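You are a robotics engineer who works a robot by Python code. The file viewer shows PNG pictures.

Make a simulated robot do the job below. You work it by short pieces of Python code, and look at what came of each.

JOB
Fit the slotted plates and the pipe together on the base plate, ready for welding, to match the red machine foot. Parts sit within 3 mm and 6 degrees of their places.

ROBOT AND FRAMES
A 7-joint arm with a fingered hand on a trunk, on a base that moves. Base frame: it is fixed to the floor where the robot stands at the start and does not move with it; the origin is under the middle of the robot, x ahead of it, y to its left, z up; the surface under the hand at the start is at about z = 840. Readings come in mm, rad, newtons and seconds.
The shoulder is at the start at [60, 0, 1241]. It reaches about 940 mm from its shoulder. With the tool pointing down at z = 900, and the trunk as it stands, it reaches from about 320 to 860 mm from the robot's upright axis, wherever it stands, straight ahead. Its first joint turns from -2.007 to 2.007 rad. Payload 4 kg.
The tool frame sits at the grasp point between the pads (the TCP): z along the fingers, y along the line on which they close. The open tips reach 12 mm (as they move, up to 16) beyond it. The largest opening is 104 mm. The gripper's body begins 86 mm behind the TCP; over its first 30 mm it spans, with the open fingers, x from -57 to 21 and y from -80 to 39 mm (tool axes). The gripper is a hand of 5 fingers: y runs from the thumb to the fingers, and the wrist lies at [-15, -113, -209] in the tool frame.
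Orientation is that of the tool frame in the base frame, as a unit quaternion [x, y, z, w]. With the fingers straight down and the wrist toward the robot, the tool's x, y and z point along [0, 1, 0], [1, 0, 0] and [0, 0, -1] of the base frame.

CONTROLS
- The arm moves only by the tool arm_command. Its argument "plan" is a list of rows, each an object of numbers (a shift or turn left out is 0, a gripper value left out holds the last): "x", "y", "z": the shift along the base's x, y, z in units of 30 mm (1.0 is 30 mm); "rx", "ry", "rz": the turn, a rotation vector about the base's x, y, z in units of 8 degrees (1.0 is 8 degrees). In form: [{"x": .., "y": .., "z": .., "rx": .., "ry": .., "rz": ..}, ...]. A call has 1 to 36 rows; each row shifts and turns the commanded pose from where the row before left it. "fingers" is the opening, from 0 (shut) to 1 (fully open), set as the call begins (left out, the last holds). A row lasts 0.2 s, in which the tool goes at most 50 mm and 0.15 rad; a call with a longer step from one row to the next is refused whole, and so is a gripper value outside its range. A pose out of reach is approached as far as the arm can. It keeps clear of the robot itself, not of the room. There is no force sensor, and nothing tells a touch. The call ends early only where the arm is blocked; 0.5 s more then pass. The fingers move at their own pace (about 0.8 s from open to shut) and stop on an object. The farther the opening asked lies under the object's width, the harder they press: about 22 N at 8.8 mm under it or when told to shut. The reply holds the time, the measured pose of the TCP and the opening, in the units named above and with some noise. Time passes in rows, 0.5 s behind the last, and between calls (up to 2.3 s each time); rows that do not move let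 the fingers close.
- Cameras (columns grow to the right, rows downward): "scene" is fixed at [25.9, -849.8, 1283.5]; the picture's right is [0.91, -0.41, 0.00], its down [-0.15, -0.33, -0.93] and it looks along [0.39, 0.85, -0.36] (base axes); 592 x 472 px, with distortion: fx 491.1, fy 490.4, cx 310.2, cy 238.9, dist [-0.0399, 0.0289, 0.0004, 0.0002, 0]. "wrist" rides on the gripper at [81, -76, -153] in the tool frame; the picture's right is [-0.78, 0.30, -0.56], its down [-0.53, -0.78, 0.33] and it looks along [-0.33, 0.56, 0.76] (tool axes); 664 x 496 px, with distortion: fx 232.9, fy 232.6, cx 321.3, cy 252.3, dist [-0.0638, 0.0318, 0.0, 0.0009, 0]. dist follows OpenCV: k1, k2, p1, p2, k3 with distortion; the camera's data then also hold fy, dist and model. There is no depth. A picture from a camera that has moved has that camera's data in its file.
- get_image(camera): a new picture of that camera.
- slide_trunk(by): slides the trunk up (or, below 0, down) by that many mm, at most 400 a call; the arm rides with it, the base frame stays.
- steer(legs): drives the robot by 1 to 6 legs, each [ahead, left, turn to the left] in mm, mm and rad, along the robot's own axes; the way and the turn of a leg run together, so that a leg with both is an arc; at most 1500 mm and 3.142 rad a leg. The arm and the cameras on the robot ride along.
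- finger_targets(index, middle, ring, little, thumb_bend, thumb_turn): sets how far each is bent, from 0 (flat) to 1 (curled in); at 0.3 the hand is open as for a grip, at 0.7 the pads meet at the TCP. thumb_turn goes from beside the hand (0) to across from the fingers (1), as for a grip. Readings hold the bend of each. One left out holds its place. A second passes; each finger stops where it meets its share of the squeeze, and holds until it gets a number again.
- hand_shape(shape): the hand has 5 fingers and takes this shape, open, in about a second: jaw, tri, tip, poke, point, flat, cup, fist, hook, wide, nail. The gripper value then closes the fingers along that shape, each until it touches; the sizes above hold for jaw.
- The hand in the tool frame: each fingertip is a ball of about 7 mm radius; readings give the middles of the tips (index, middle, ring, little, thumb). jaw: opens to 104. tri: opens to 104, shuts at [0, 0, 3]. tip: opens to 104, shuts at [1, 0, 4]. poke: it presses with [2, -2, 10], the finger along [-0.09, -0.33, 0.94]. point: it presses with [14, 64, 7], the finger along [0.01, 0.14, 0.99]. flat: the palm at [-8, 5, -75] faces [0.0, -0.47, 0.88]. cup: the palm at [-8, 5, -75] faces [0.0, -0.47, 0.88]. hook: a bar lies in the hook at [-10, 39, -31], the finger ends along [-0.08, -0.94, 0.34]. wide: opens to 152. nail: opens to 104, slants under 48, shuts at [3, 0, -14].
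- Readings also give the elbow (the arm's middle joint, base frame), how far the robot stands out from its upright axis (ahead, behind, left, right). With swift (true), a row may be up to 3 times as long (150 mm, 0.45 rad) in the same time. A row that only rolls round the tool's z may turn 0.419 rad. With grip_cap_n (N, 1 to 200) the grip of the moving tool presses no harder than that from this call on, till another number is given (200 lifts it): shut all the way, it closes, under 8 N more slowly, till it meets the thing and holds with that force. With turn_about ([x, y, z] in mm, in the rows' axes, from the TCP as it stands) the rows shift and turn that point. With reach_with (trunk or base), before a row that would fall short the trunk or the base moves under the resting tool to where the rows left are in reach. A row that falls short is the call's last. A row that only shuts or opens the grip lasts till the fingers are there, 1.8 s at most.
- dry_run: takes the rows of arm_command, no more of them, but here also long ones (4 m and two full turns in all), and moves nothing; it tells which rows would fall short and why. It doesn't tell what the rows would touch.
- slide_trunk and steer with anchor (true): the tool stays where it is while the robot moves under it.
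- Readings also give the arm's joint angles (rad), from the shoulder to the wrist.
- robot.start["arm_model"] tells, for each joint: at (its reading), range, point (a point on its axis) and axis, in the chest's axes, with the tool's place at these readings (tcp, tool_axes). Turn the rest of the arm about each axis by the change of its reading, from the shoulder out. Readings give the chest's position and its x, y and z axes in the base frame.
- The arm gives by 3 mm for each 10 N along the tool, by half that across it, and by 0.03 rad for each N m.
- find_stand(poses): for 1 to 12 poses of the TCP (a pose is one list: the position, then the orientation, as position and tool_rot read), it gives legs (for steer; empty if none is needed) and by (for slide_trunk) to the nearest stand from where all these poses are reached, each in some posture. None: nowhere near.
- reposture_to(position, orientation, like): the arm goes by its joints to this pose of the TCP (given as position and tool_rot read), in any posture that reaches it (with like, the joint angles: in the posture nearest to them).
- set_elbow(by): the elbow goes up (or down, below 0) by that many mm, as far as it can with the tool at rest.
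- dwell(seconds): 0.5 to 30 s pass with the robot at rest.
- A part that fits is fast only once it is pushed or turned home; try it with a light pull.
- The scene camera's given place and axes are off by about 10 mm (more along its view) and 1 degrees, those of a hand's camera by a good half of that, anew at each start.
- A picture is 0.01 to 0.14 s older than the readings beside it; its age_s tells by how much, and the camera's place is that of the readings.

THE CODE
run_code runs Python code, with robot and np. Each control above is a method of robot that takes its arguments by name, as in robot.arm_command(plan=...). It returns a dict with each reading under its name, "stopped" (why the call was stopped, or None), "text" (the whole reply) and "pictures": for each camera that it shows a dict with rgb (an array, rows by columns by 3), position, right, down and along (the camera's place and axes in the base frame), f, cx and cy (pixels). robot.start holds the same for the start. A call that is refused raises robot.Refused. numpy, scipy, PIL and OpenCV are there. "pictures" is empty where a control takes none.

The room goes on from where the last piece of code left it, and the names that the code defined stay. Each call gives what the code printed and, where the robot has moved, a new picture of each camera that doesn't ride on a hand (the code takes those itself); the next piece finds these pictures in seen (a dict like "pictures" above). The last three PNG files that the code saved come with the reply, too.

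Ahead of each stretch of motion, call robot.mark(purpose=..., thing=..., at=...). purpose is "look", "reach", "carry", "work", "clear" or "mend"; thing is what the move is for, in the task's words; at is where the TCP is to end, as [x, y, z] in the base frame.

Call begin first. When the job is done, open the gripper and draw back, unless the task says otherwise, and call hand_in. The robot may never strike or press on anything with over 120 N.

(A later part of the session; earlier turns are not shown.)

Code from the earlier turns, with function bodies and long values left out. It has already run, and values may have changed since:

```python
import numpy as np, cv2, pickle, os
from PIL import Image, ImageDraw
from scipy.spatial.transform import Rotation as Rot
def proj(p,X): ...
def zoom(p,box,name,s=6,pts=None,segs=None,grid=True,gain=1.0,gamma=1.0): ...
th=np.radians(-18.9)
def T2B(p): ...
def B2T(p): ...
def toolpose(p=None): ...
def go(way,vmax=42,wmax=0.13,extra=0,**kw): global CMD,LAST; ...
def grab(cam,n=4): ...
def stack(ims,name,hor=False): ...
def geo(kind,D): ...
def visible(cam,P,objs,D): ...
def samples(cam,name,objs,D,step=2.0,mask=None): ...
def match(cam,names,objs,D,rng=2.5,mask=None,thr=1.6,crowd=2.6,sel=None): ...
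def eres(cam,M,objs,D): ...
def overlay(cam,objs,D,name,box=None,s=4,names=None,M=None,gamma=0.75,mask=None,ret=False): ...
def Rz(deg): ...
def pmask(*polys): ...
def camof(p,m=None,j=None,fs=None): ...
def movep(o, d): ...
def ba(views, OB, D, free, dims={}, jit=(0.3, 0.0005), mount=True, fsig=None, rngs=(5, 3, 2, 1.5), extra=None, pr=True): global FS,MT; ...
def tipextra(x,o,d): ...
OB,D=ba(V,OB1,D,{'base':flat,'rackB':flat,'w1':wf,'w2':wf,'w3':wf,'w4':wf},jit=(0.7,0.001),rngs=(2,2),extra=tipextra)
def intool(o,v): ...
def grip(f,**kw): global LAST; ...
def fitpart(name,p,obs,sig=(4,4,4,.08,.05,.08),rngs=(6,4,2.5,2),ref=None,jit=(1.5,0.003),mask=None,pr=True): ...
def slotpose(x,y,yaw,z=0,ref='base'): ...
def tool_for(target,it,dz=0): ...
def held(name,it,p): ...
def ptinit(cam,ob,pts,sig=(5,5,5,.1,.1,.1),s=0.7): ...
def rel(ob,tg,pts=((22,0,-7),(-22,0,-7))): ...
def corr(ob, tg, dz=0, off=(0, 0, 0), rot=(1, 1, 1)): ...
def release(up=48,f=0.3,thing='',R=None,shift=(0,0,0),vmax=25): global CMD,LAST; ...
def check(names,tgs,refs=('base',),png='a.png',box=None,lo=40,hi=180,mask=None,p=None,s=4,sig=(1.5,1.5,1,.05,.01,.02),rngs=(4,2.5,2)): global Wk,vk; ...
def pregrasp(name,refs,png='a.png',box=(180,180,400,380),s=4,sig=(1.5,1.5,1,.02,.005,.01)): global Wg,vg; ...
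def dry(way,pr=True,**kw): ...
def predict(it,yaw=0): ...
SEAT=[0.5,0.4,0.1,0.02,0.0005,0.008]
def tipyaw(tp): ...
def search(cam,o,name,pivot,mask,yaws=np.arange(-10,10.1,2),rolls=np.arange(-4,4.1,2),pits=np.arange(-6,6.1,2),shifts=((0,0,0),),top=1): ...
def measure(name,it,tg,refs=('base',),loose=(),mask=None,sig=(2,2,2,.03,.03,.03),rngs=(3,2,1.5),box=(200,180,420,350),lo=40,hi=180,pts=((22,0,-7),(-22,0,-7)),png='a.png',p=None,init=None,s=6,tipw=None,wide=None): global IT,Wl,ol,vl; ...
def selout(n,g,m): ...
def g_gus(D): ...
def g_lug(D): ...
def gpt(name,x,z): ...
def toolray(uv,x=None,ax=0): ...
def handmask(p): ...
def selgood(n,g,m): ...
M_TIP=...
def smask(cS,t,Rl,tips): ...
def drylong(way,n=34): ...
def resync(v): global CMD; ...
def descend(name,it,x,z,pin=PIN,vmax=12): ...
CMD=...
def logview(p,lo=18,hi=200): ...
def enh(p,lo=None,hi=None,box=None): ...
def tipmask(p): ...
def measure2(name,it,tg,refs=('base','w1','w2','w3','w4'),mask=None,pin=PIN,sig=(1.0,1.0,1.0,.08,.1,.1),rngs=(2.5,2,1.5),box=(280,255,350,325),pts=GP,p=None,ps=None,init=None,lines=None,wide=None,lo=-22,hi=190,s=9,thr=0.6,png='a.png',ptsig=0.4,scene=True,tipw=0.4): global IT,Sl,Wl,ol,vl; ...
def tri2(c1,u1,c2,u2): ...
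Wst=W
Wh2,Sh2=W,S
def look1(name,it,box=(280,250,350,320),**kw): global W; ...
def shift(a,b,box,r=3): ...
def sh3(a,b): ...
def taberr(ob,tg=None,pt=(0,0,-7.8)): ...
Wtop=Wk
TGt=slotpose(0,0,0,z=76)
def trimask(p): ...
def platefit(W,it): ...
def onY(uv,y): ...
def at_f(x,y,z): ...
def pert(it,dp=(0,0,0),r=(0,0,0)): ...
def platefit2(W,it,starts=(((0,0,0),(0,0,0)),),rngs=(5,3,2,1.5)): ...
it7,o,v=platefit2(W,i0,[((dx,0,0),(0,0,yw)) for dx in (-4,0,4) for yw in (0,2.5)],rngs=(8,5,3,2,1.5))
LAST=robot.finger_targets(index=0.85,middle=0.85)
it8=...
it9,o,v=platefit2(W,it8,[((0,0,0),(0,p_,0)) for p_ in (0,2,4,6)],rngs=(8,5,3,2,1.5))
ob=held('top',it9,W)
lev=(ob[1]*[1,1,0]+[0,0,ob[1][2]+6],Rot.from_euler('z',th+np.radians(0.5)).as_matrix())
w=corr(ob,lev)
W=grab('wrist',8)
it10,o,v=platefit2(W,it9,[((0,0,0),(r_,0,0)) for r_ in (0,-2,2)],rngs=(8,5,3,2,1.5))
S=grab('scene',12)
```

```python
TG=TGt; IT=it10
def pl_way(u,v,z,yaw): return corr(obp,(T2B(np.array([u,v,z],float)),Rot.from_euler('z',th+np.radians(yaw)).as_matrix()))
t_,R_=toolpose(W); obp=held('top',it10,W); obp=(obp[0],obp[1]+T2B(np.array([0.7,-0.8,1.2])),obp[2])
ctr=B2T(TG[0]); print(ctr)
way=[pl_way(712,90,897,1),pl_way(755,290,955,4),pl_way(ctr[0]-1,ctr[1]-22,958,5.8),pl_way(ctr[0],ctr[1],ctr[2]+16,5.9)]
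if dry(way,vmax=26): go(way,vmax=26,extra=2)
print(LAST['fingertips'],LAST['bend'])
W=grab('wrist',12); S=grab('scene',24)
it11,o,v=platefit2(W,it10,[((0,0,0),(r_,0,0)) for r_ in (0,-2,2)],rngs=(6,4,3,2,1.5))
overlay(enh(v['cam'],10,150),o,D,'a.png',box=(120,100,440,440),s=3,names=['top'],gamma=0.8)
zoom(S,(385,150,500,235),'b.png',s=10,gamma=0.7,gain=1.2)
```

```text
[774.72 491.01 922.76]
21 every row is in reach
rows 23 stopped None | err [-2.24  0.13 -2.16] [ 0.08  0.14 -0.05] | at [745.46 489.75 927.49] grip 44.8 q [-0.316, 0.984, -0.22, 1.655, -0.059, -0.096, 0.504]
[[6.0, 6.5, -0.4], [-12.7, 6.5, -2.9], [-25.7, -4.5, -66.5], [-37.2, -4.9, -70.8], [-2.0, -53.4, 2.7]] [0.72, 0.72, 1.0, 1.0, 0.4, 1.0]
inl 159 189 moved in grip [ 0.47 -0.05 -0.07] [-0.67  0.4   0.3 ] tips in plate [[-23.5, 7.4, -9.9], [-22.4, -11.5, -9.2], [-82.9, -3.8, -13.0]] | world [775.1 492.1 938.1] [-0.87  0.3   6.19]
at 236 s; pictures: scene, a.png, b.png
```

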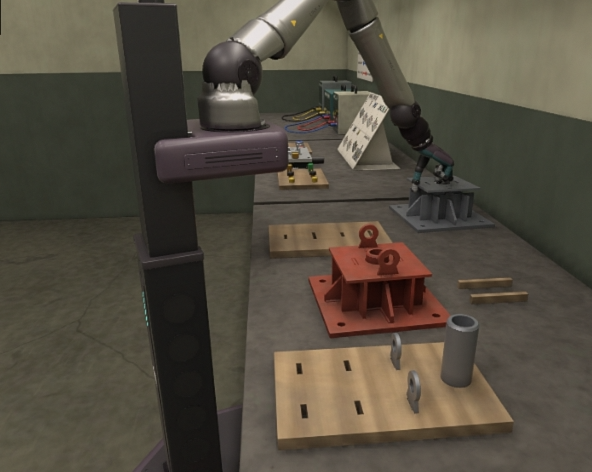

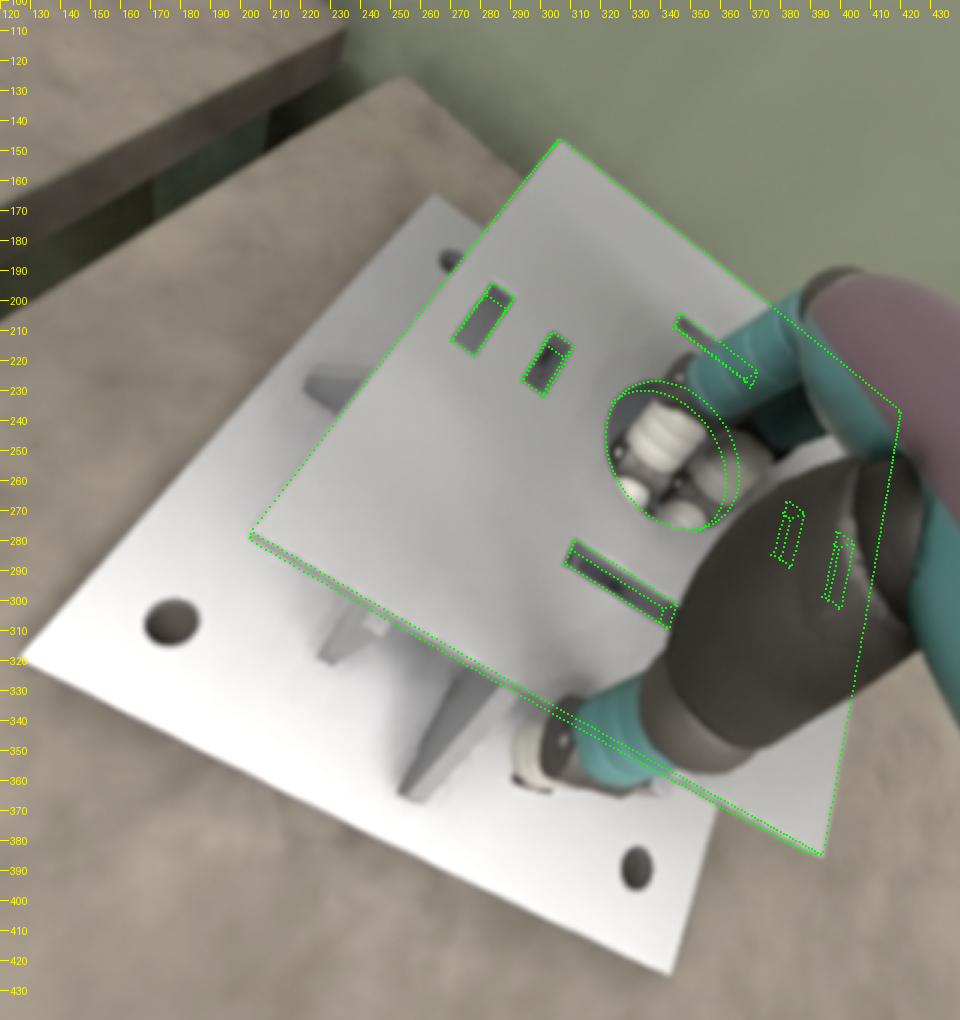

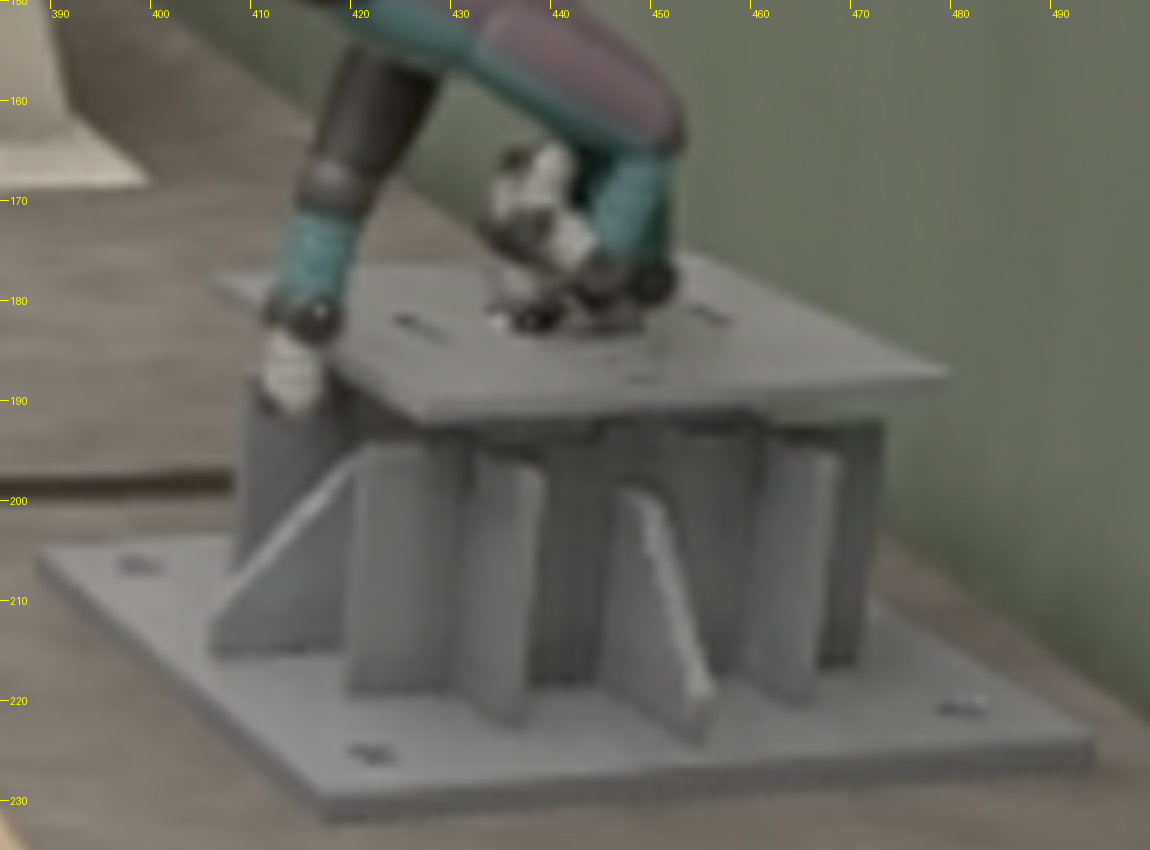

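```python
OBn=dict(OB); OBn.pop('top')
vs_=[dict(p=p_,mask=m_,names=['base','w1','w2','w3','w4']) for p_,m_ in ((Wtop,handmask(Wtop)),(Wh2,M_TIP|tipmask(Wh2)),(Wst,M_TIP|tipmask(Wst)))]
for v_ in vs_: ba([v_],OBn,D,{},jit=(3,0.004),mount=False,rngs=(8,5,3,1.5),pr=False)
oW,_=ba(vs_,OBn,D,{n:[.4,.4,.1,.005,.01,.005] for n in ('w1','w2','w3','w4')},jit=(3,0.004),mount=False,rngs=(2,1.5))
for n in ('w1','w2','w3','w4'):
    k_,p_,R_=oW[n]; print(n,((p_+R_@np.array([0,0,75.])-TG[0])@TG[1]).round(2))
print(SEAT)
def topmeas(it,png='a.png'):
    global W,S,IT,vl,ol
    W=grab('wrist',16); S=grab('scene',24)
    i1,_,_=platefit2(W,it,rngs=(4,3,2,1.5))
    o=dict(OB); o['top']=held('top',i1,W); refs=['base','g3','g4','w1','w2','w3','w4']
    vl=dict(p=W,mask=trimask(W),names=refs); ba([vl],o,D,{},jit=(3,0.004),mount=False,rngs=(8,5,3,1.5),pr=False)
    _,_,t,Rl=intool(o['top'],vl); o['top']=('top',t+Rl@i1[0],Rl@i1[1]); vl['names']=refs+['top']
    cs=camof(S); m=np.zeros((472,592),np.uint8); tp=proj(cs,t+W['tips']@Rl.T)
    cv2.fillPoly(m,[np.array([(tp[4][0]-6,tp[4][1]+6),(tp[4][0]+6,tp[4][1]+6),(tp[4][0]+10,tp[4][1]-12),(tp[0][0]-8,tp[0][1]+1),(tp[0][0]+22,tp[0][1]+1),(tp[0][0]+22,tp[0][1]-60),(tp[4][0]-6,tp[4][1]-60)]).astype(np.int32)],1)
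    vs=dict(p=S,mask=m,names=['base','g2','g3','w1','w2','w4']); ba([vs],o,D,{},jit=(0.01,0.001),mount=False,rngs=(1.5,1.2),pr=False); vs['names']=vs['names']+['top']
    o1,_=ba([vl],o,D,{'top':[2,2,2,.02,.02,.02]},jit=(3,0.004),mount=False,rngs=(2,1.5,1.2),pr=False); print('wrist only',end=' '); rel(o1['top'],TG,((42,0,-6),(-42,0,-6),(0,42,-6),(0,-42,-6)))
    ol,_=ba([vl,vs],o1,D,{'top':[2,2,2,.02,.02,.02]},jit=(3,0.004),mount=False,rngs=(1.5,1.2)); rel(ol['top'],TG,((42,0,-6),(-42,0,-6),(0,42,-6),(0,-42,-6)))
    IT=intool(ol['top'],vl)[:2]
    overlay(enh(vl['cam'],10,170),ol,D,png,box=(115,130,425,435),s=4,names=refs+['top'],gamma=0.8,mask=vl['mask'])
    overlay(enh(vs['cam'],20,150),ol,D,'b.png',box=(385,160,500,235),s=10,names=['base','top','w1','w2','w3','w4'],mask=m)
    return ol['top']
ob=topmeas(it11)
```

```text
view 0 {'base': 610, 'w1': 176, 'w2': 207, 'w3': 191, 'w4': 157} med 0.14 [ 0.61  0.27 -1.14] [0.07 0.01 0.09]
 view 1 {'base': 590, 'w1': 255, 'w2': 206, 'w3': 184, 'w4': 156} med 0.10 [ 1.14  0.51 -0.09] [-0.01 -0.05  0.03]
 view 2 {'base': 633, 'w1': 344, 'w2': 282, 'w3': 227, 'w4': 190} med 0.10 [ 0.38 -1.72 -0.63] [-0.04  0.07 -0.03]
  w1 [778.95 449.7  846.73] zyx [-173.82    0.1    -0.02] sd [0.1  0.08 0.09 0.08 0.17 0.06]
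  w2 [732.85 487.24 846.75] zyx [95.62  0.04  0.08] sd [0.11 0.08 0.09 0.08 0.11 0.04]
  w3 [770.84 533.23 846.77] zyx [-174.33   -0.31   -0.04] sd [0.1  0.14 0.09 0.12 0.16 0.14]
  w4 [817.04 495.51 846.79] zyx [95.73  0.   -0.24] sd [0.24 0.1  0.1  0.09 0.19 0.08]
w1 [ -0.16 -41.55  -1.03]
w2 [-41.92   0.59  -1.01]
w3 [ 0.89 42.34 -1.  ]
w4 [42.24  0.13 -0.97]
[0.5, 0.4, 0.1, 0.02, 0.0005, 0.008]
inl 161 191 moved in grip [-0.    0.01 -0.  ] [-0.03 -0.01 -0.01] tips in plate [[-23.5, 7.3, -9.9], [-22.4, -11.5, -9.2], [-82.9, -3.8, -12.9]] | world [775.1 492.1 938.1] [-0.89  0.28  6.18]
wrist only part vs place: shift [ 0.44 -0.91 15.31] turn [-0.79  0.31  0.18] | points [[0.41, -0.87, 15.08], [0.41, -1.13, 15.54], [0.28, -1.0, 14.73], [0.55, -0.99, 15.88]]
 view 0 {'base': 293, 'g3': 50, 'g4': 21, 'w3': 22, 'top': 187} med 0.09 [ 0.27 -1.97  0.06] [ 0.1   0.01 -0.1 ]
 view 1 {'base': 48, 'g2': 8, 'g3': 2, 'w1': 23, 'w2': 7, 'w4': 6, 'top': 12} med 0.10 [-0.38  0.1   0.06] [-0.01 -0.02  0.04]
  top [775.26 490.15 938.05] zyx [ 6.08  0.31 -0.8 ] sd [0.28 0.19 0.26 0.29 0.21 0.1 ]
part vs place: shift [ 0.46 -0.91 15.29] turn [-0.8   0.31  0.18] | points [[0.42, -0.86, 15.06], [0.43, -1.13, 15.52], [0.29, -1.0, 14.7], [0.56, -0.99, 15.88]]
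at 236 s; pictures: a.png, b.png
```

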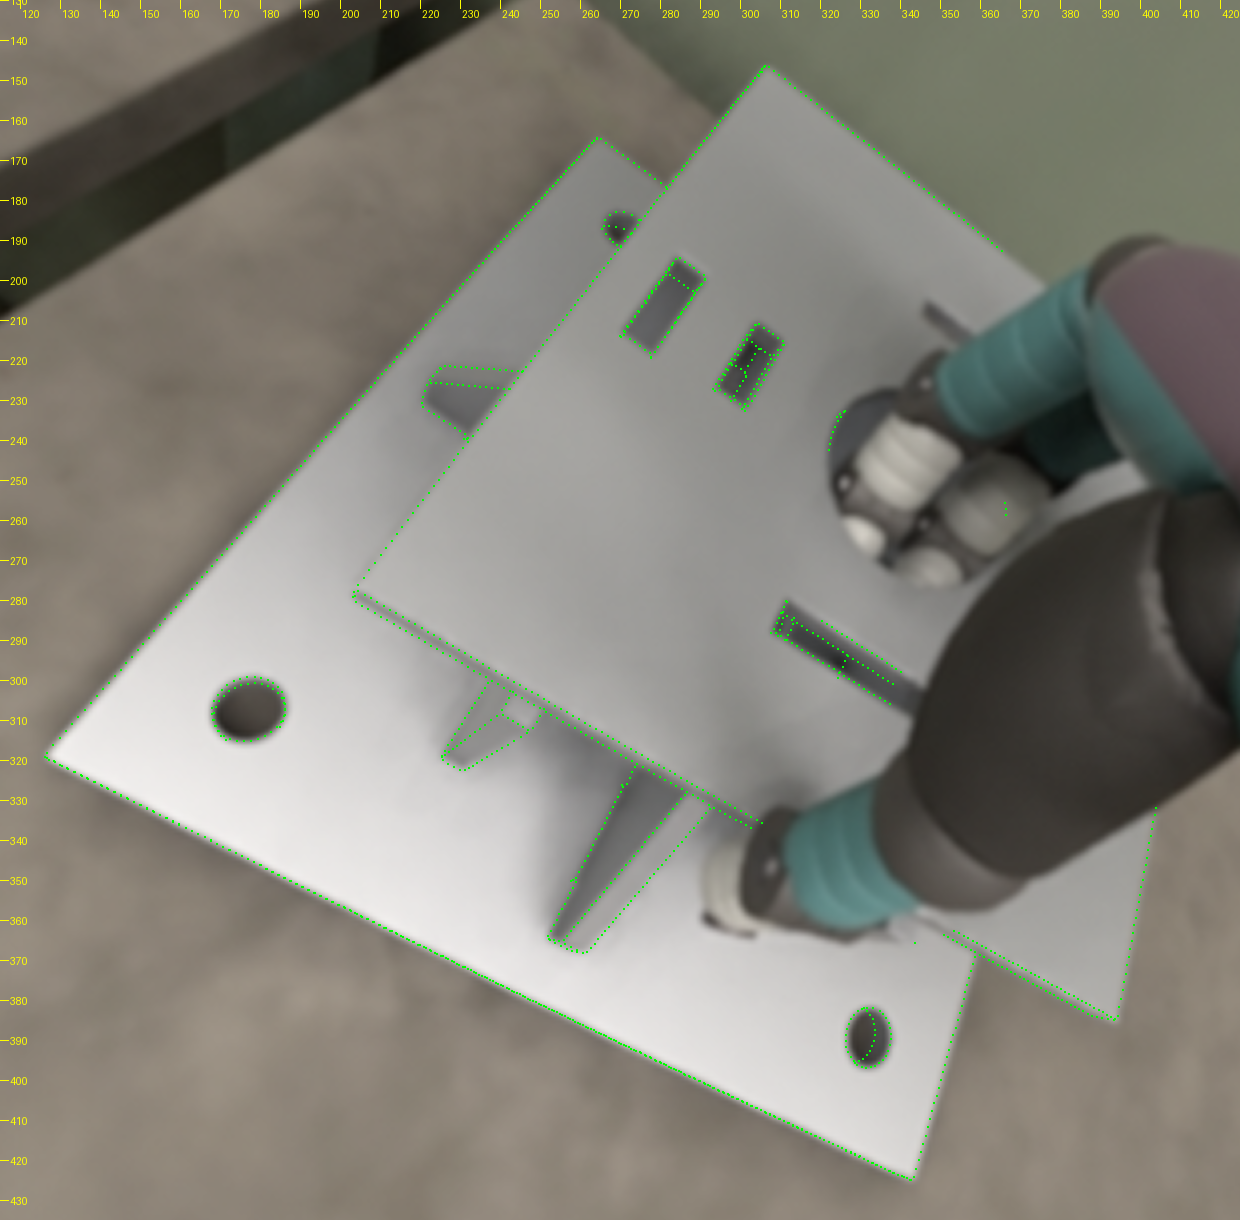

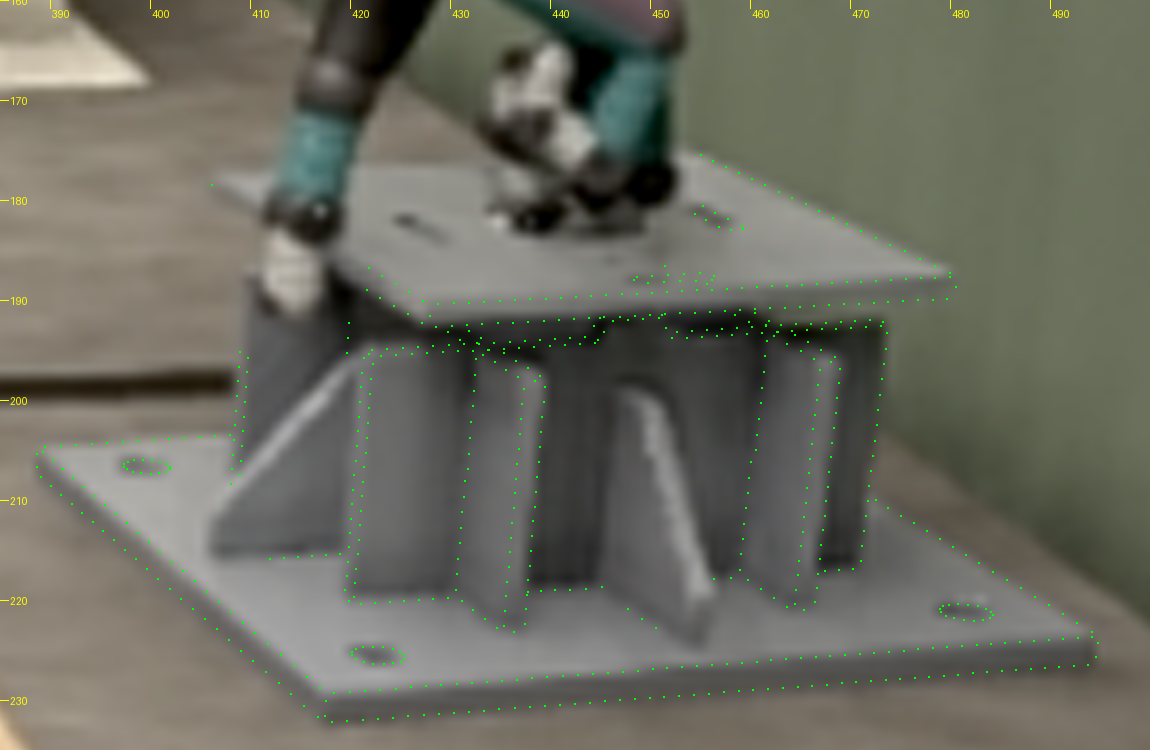

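```python
TGa=(TGt[0]+TGt[1]@np.array([0.25,0.35,0]),TGt[1]@Rot.from_euler('z',-0.35,degrees=True).as_matrix()); TG=TGa
w=corr(ob,TG,dz=7.8)
if dry([w],vmax=2.2,wmax=0.005): go([w],vmax=2.2,wmax=0.005,extra=2)
ob=topmeas(IT)
```

```text
6 every row is in reach
rows 8 stopped None | err [-2.29 -0.58 -1.36] [-0.29  0.35 -0.11] | at [745.11 490.65 920.68] grip 44.8 q [-0.319, 1.004, -0.222, 1.648, -0.049, -0.108, 0.511]
inl 144 171 moved in grip [ 0.1   0.05 -0.06] [-0.25  0.03  0.08] tips in plate [[-23.6, 7.4, -9.8], [-22.5, -11.4, -9.2], [-83.0, -3.7, -12.9]] | world [774.9 492.6 931.3] [-0.71  0.24  5.67]
wrist only part vs place: shift [0.88 0.44 8.32] turn [-0.65  0.23  0.12] | points [[0.85, 0.45, 8.15], [0.86, 0.29, 8.49], [0.77, 0.37, 7.84], [0.94, 0.37, 8.79]]
 view 0 {'base': 295, 'g3': 50, 'g4': 18, 'w1': 2, 'w3': 23, 'top': 175} med 0.09 [ 0.88 -1.02 -0.07] [0.11 0.   0.  ]
 view 1 {'base': 48, 'g2': 8, 'g3': 2, 'w1': 21, 'w2': 6, 'w4': 6, 'top': 12} med 0.10 [-0.47 -0.03  0.06] [ 0.   -0.01  0.03]
  top [775.79 491.93 931.05] zyx [ 5.66  0.22 -0.69] sd [0.28 0.18 0.27 0.29 0.2  0.1 ]
part vs place: shift [0.91 0.45 8.29] turn [-0.69  0.22  0.12] | points [[0.89, 0.47, 8.13], [0.89, 0.3, 8.45], [0.8, 0.38, 7.78], [0.98, 0.38, 8.79]]
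at 238 s; pictures: scene, a.png, b.png
```

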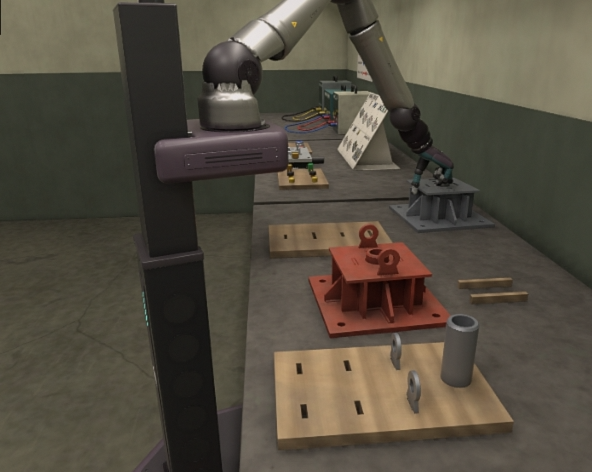

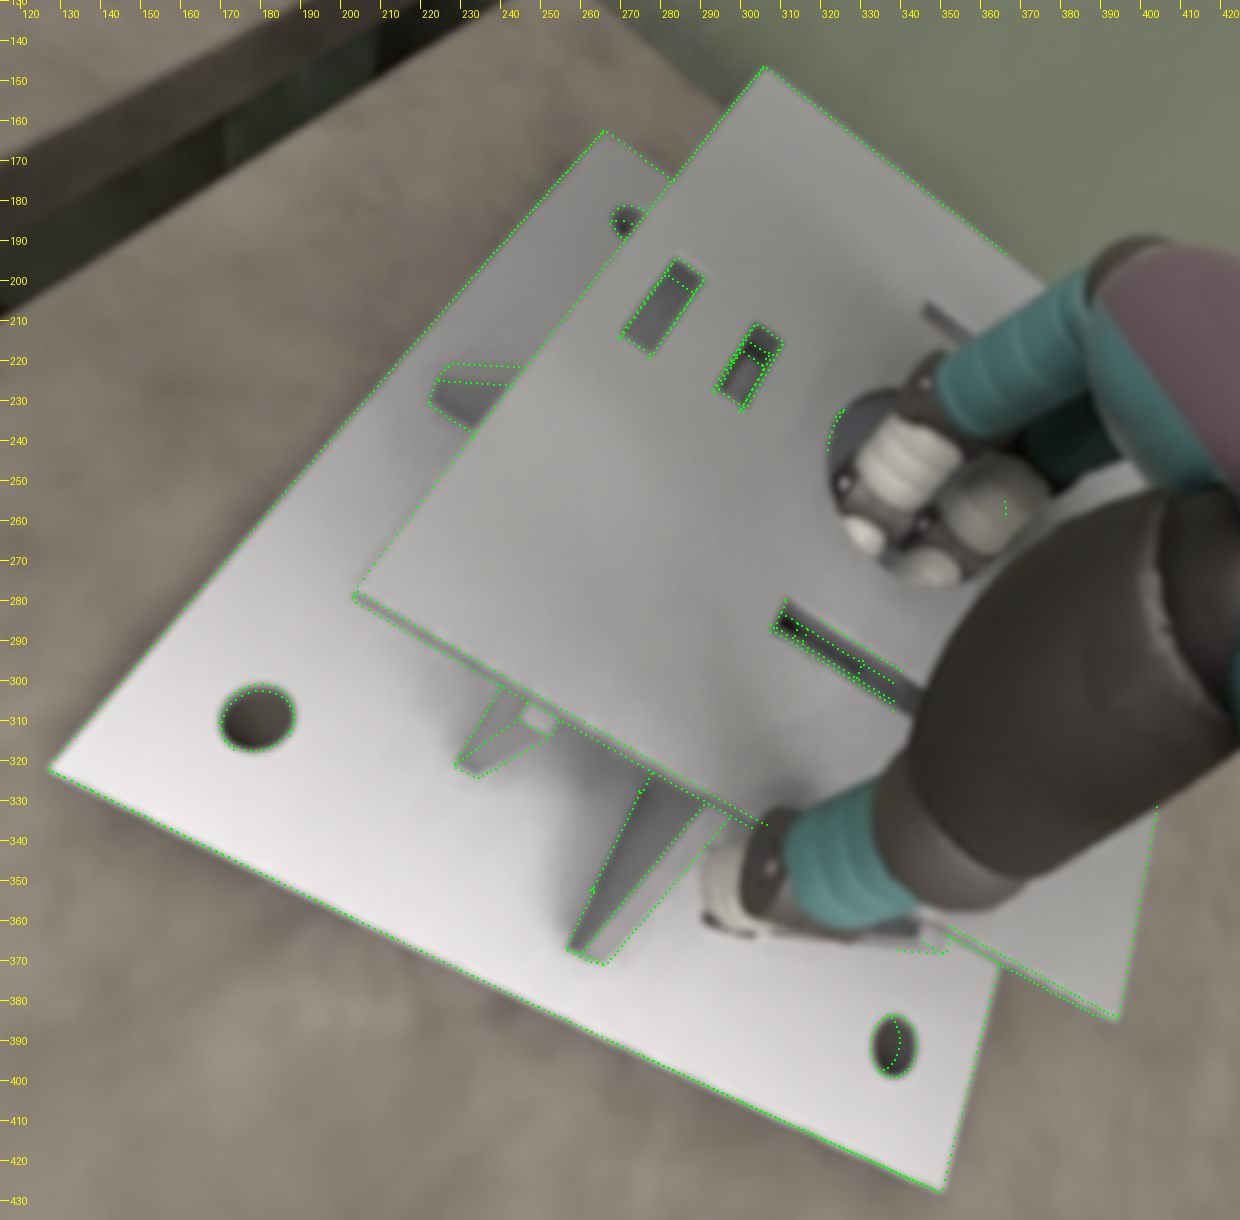

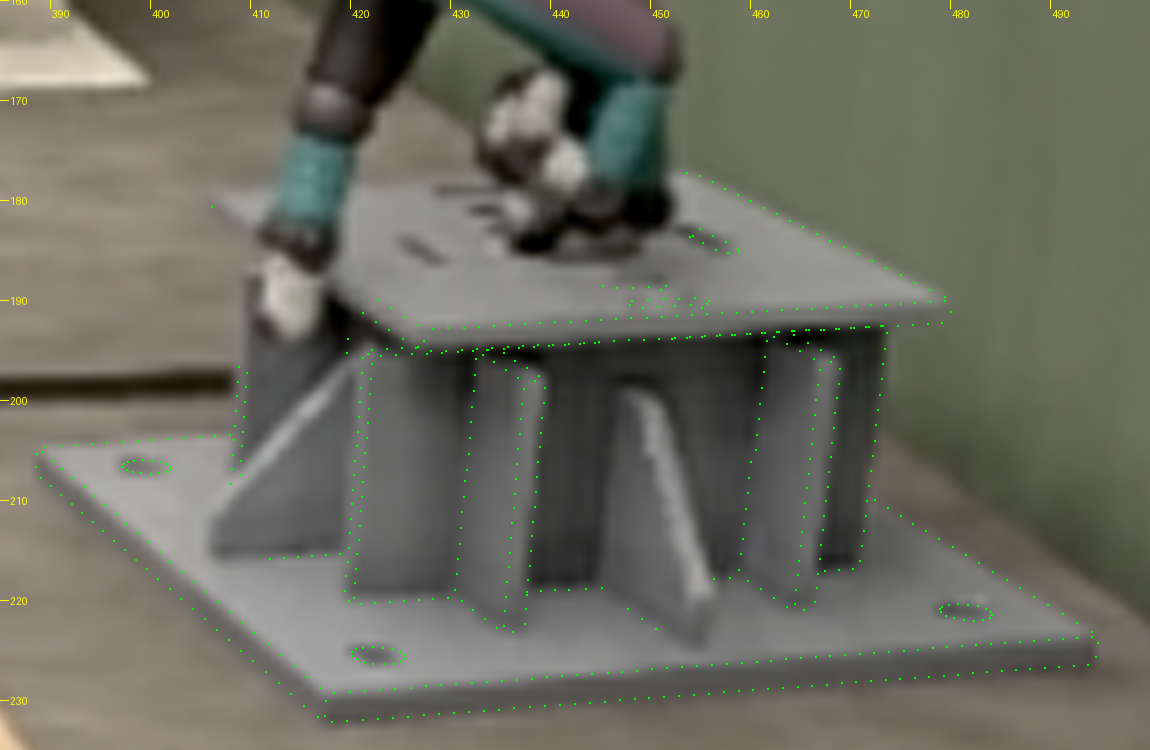

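```python
w=corr(ob,TG,dz=6.9,off=(0.05,0.03,0),rot=(0.9,0.9,0.9))
if dry([w],vmax=1,wmax=0.005): go([w],vmax=1,wmax=0.005,extra=2)
ob=topmeas(IT)
box=(285,200,355,315); e=enh(vl['cam'],10,130,box); im1=overlay(e,ol,D,'a.png',box=box,s=9,gamma=0.8,ret=True); zoom(e,box,'a.png',s=9,gamma=0.8); stack([Image.open('a.png').copy(),im1],'a.png',True)
```

```text
4 every row is in reach
rows 6 stopped None | err [-1.15  0.   -1.34] [-0.06 -0.05 -0.01] | at [745.45 490.88 919.24] grip 44.8 q [-0.311, 1.007, -0.213, 1.662, -0.051, -0.143, 0.513]
inl 147 172 moved in grip [-0.02  0.    0.02] [-0.03  0.08 -0.01] tips in plate [[-23.6, 7.4, -9.8], [-23.2, -11.9, -9.1], [-83.0, -3.7, -12.9]] | world [775.1 492.7 930.1] [ 0.   -0.31  5.64]
wrist only part vs place: shift [-0.93 -0.5   6.41] turn [ 0.21 -0.31  0.02] | points [[-0.9, -0.46, 6.64], [-0.9, -0.5, 6.18], [-0.92, -0.48, 6.57], [-0.88, -0.48, 6.25]]
 view 0 {'base': 297, 'g3': 48, 'g4': 20, 'w1': 2, 'w2': 14, 'w3': 20, 'top': 187} med 0.08 [-0.28 -2.34 -0.69] [ 0.19  0.13 -0.02]
 view 1 {'base': 48, 'g2': 8, 'g3': 2, 'w1': 20, 'w2': 5, 'w4': 5, 'top': 13} med 0.10 [-0.35  0.05  0.05] [0.   0.   0.03]
  top [774.04 490.79 929.15] zyx [ 5.61 -0.34  0.2 ] sd [0.23 0.17 0.26 0.29 0.2  0.1 ]
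part vs place: shift [-0.94 -0.51  6.39] turn [ 0.2  -0.34  0.06] | points [[-0.91, -0.44, 6.64], [-0.91, -0.53, 6.14], [-0.95, -0.49, 6.54], [-0.86, -0.49, 6.24]]
at 239 s; pictures: scene, b.png, a.png
```

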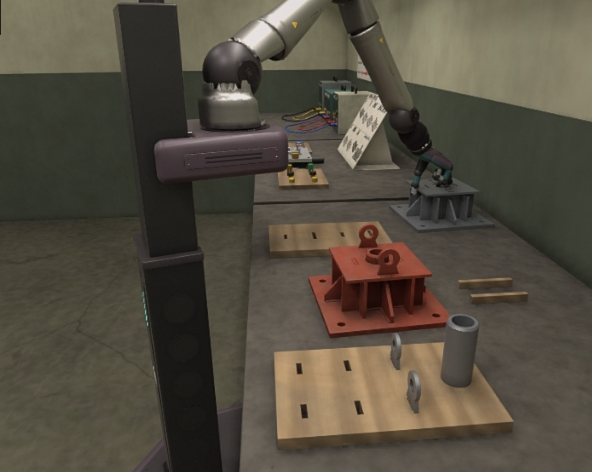

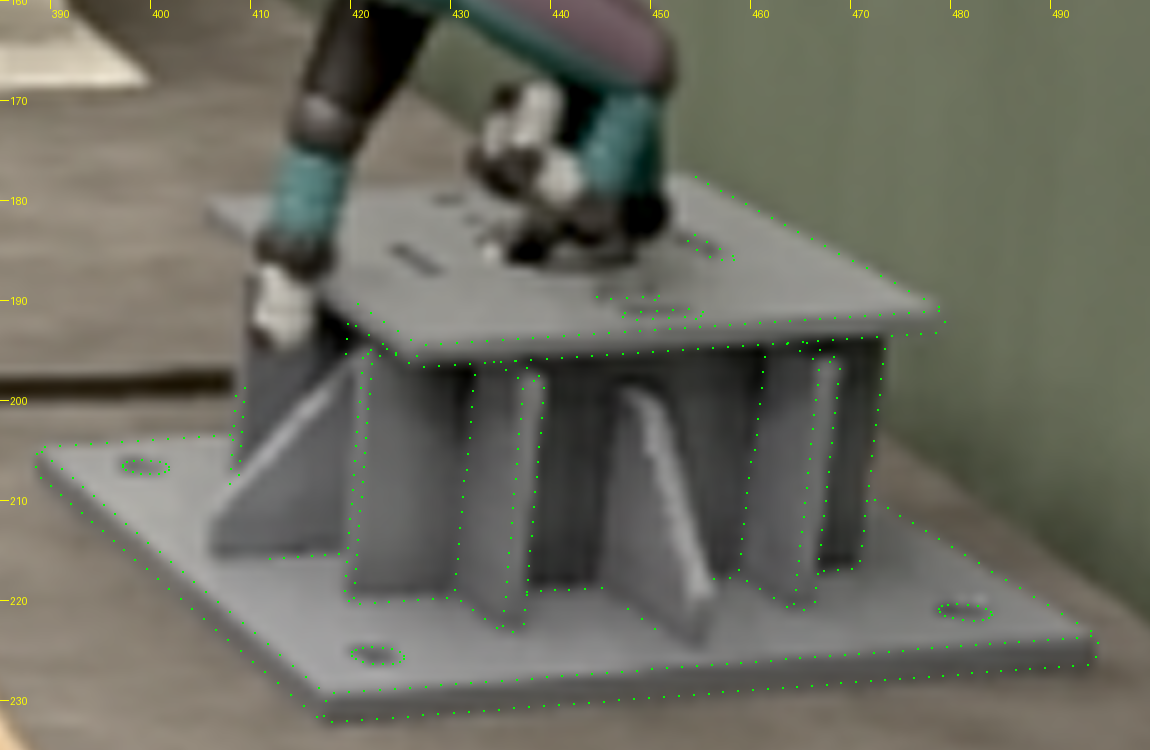

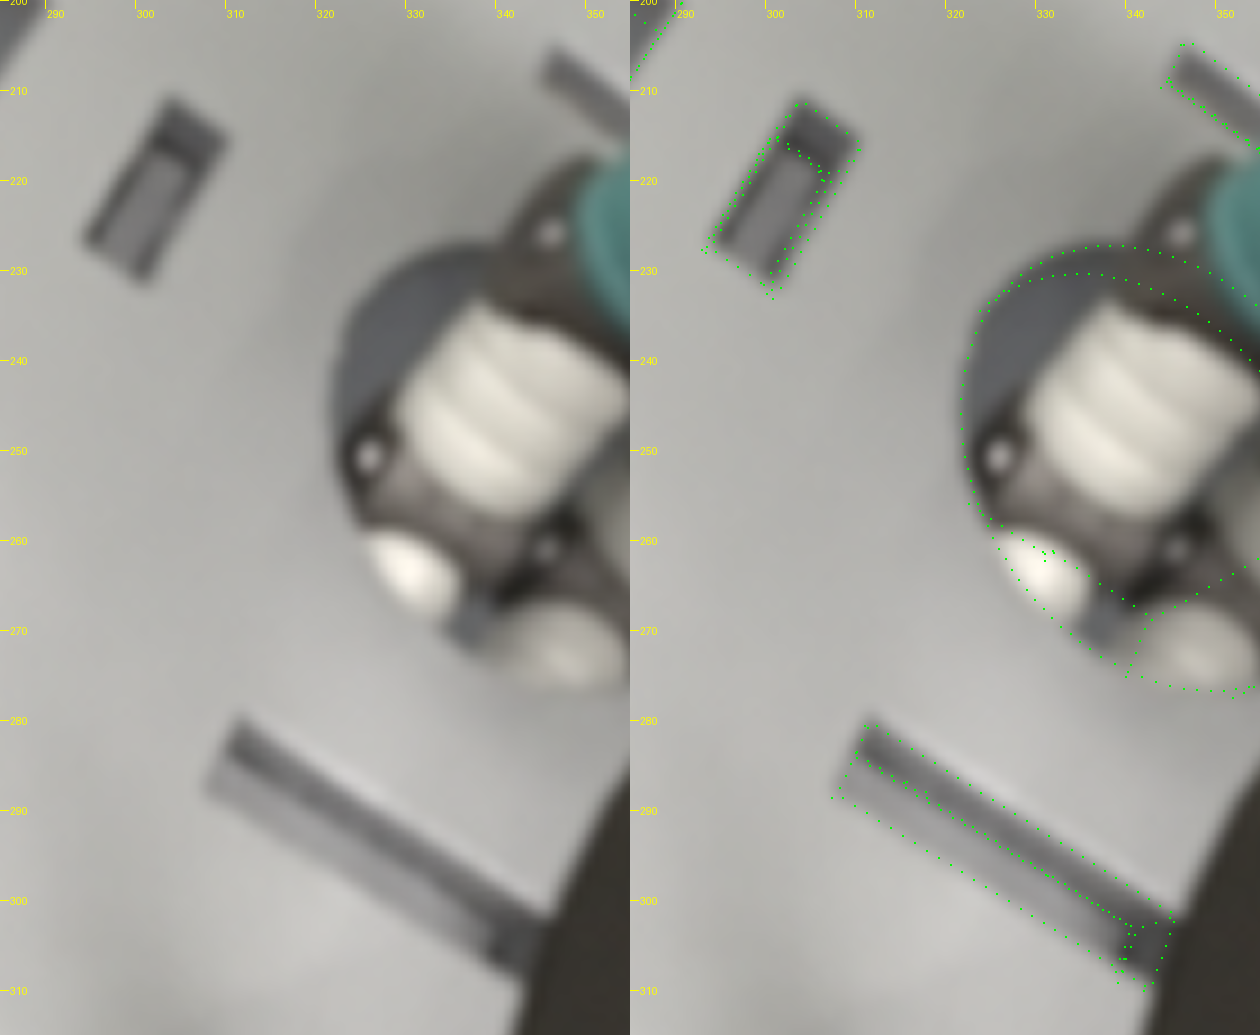

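```python
d=TG[1]@np.array([0.7,0.35,0])
go([(CMD[0]+d+[0,0,-0.1],CMD[1]),(CMD[0]+d+[0,0,-3.2],CMD[1])],vmax=1.0,extra=1)
ob=topmeas(IT)
box=(285,200,355,315); e=enh(vl['cam'],10,130,box); im1=overlay(e,ol,D,'a.png',box=box,s=9,gamma=0.8,ret=True); zoom(e,box,'a.png',s=9,gamma=0.8); stack([Image.open('a.png').copy(),im1],'a.png',True)
```

```text
rows 7 stopped None | err [-0.54 -2.19 -1.03] [-0.05 -0.06 -0.02] | at [746.72 489.1  916.34] grip 44.8 q [-0.309, 1.014, -0.211, 1.655, -0.051, -0.145, 0.513]
inl 161 193 moved in grip [-0.06 -0.06  0.09] [ 0.04  0.06 -0.04] tips in plate [[-23.1, 7.4, -10.0], [-22.7, -11.9, -9.3], [-82.5, -3.7, -13.1]] | world [775.9 490.8 927.5] [ 0.07 -0.41  5.58]
wrist only part vs place: shift [-0.04 -0.55  3.84] turn [ 0.24 -0.35  0.01] | points [[-0.01, -0.51, 4.09], [-0.01, -0.53, 3.58], [-0.02, -0.52, 4.01], [0.0, -0.52, 3.66]]
 view 0 {'base': 301, 'g3': 48, 'g4': 20, 'w1': 4, 'w2': 15, 'w3': 22, 'top': 189} med 0.08 [-0.72 -0.4  -0.58] [ 0.18  0.08 -0.01]
 view 1 {'base': 48, 'g2': 8, 'g3': 2, 'w1': 20, 'w2': 5, 'w4': 5, 'top': 13} med 0.10 [-0.46 -0.04  0.11] [-0.   -0.01  0.03]
  top [774.95 490.85 926.58] zyx [ 5.57 -0.35  0.23] sd [0.23 0.17 0.26 0.29 0.2  0.1 ]
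part vs place: shift [-0.03 -0.54  3.82] turn [ 0.23 -0.35  0.02] | points [[0.0, -0.5, 4.07], [0.01, -0.52, 3.56], [-0.01, -0.51, 3.98], [0.02, -0.51, 3.65]]
at 241 s; pictures: scene, b.png, a.png
```

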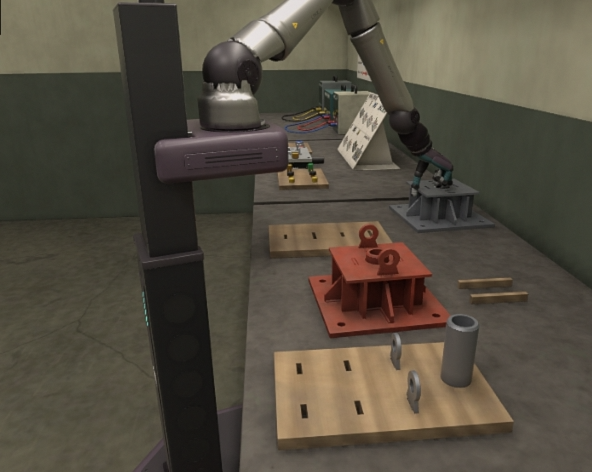

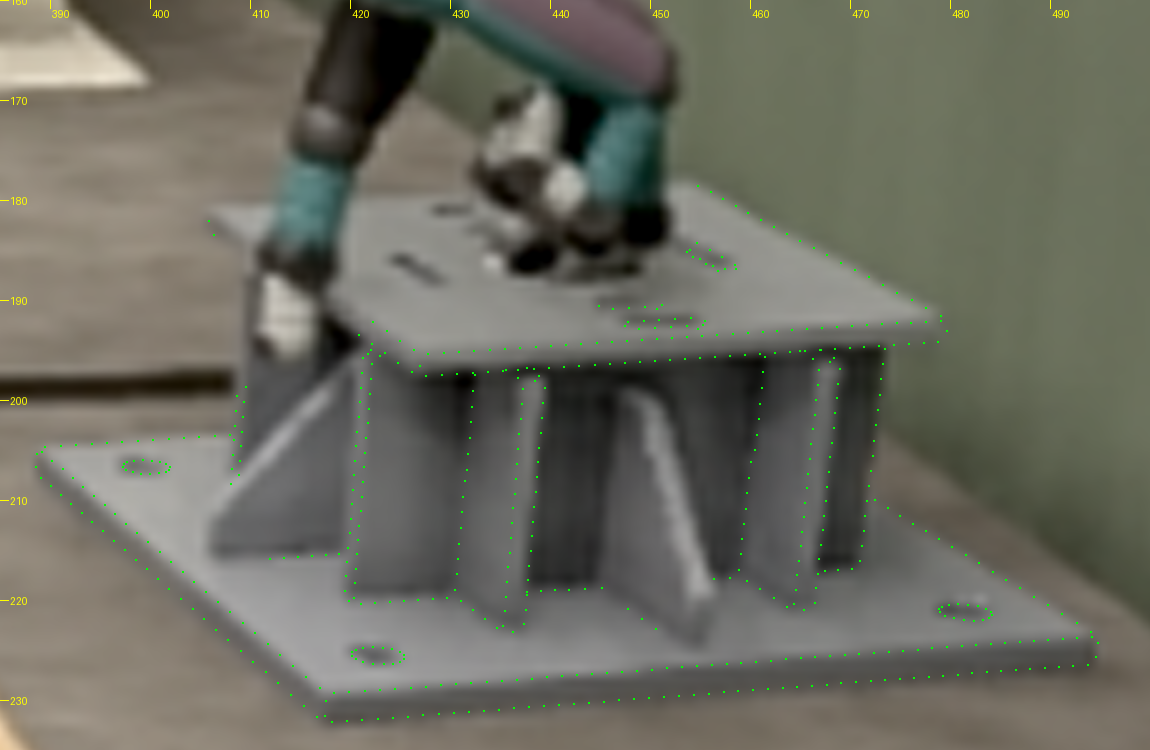

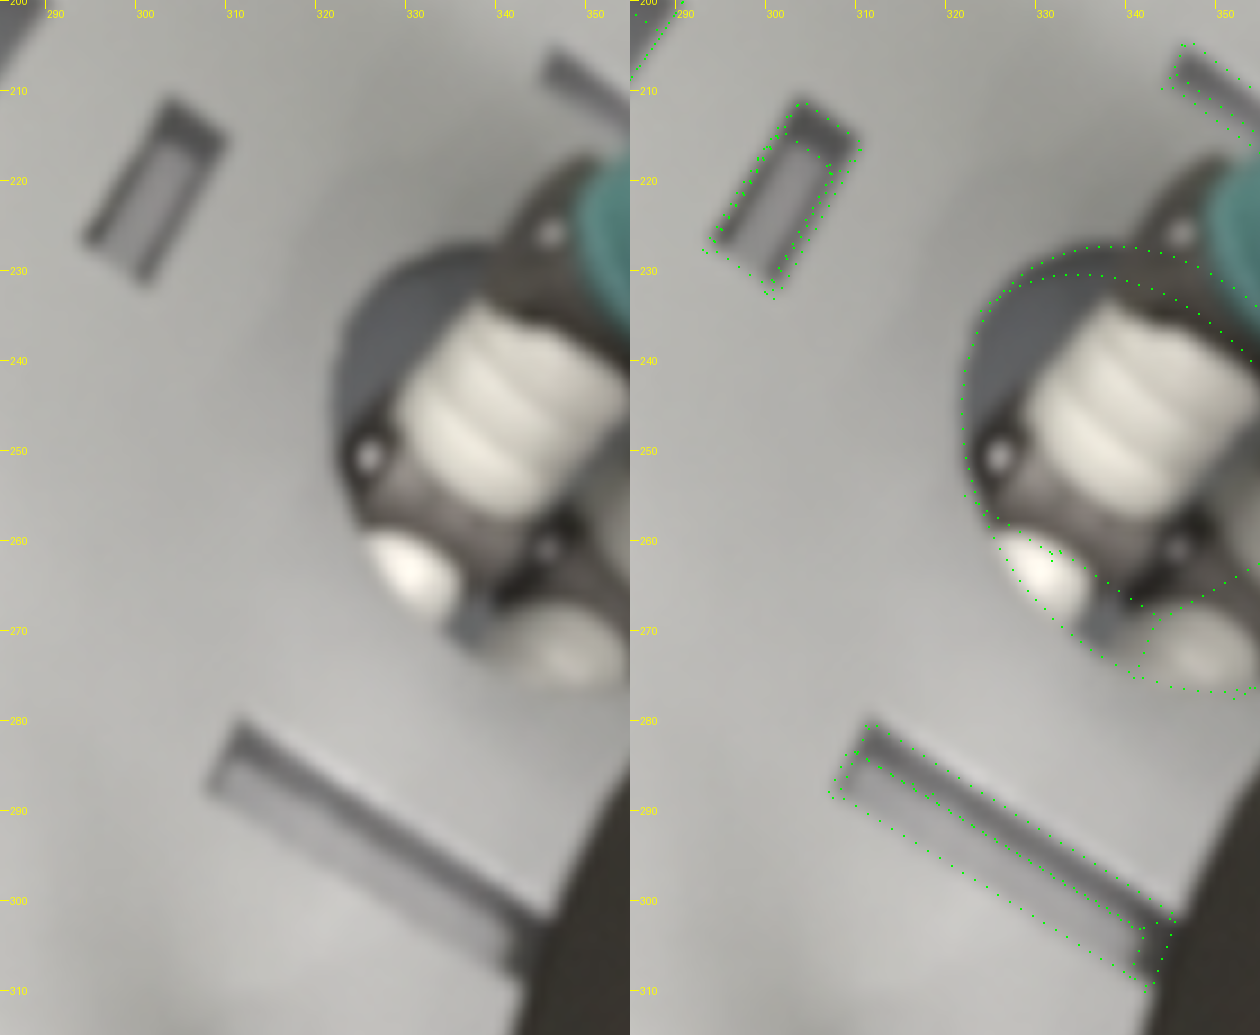

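```python
d=TG[1]@np.array([0.0,0.3,0])
go([(CMD[0]+d+[0,0,-4.1],CMD[1])],vmax=1.4,extra=1)
ob=topmeas(IT)
box=(285,200,355,315); e=enh(vl['cam'],10,130,box); im1=overlay(e,ol,D,'a.png',box=box,s=9,gamma=0.8,ret=True); zoom(e,box,'a.png',s=9,gamma=0.8); stack([Image.open('a.png').copy(),im1],'a.png',True)
```

```text
rows 6 stopped None | err [-0.45 -2.32  0.3 ] [-0.01 -0.04  0.08] | at [746.78 489.27 913.57] grip 44.7 q [-0.307, 1.023, -0.211, 1.651, -0.049, -0.15, 0.513]
inl 163 186 moved in grip [ 0.59  0.13 -0.27] [-0.25  0.11  0.11] tips in plate [[-23.7, 7.4, -9.7], [-23.3, -11.9, -9.1], [-83.1, -3.6, -13.0]] | world [776.5 491.2 924.4] [-0.15 -0.29  5.78]
wrist only part vs place: shift [ 0.68 -0.89 -0.05] turn [-0.1  -0.28  0.15] | points [[0.71, -0.79, 0.16], [0.71, -1.0, -0.25], [0.6, -0.9, -0.12], [0.82, -0.9, 0.03]]
 view 0 {'base': 307, 'g3': 44, 'g4': 23, 'w1': 5, 'w2': 4, 'w3': 25, 'w4': 3, 'top': 166} med 0.08 [-0.66 -0.87 -1.44] [ 0.15  0.06 -0.08]
 view 1 {'base': 48, 'g2': 8, 'g3': 2, 'w1': 19, 'w2': 4, 'w4': 4, 'top': 13} med 0.11 [-0.35  0.05  0.16] [-0.   -0.    0.03]
  top [775.69 490.57 922.71] zyx [ 5.7  -0.27 -0.1 ] sd [0.26 0.16 0.26 0.32 0.21 0.1 ]
part vs place: shift [ 0.68 -0.89 -0.05] turn [-0.1  -0.27  0.15] | points [[0.7, -0.79, 0.15], [0.71, -1.01, -0.26], [0.6, -0.9, -0.13], [0.81, -0.9, 0.02]]
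at 242 s; pictures: scene, b.png, a.png
```

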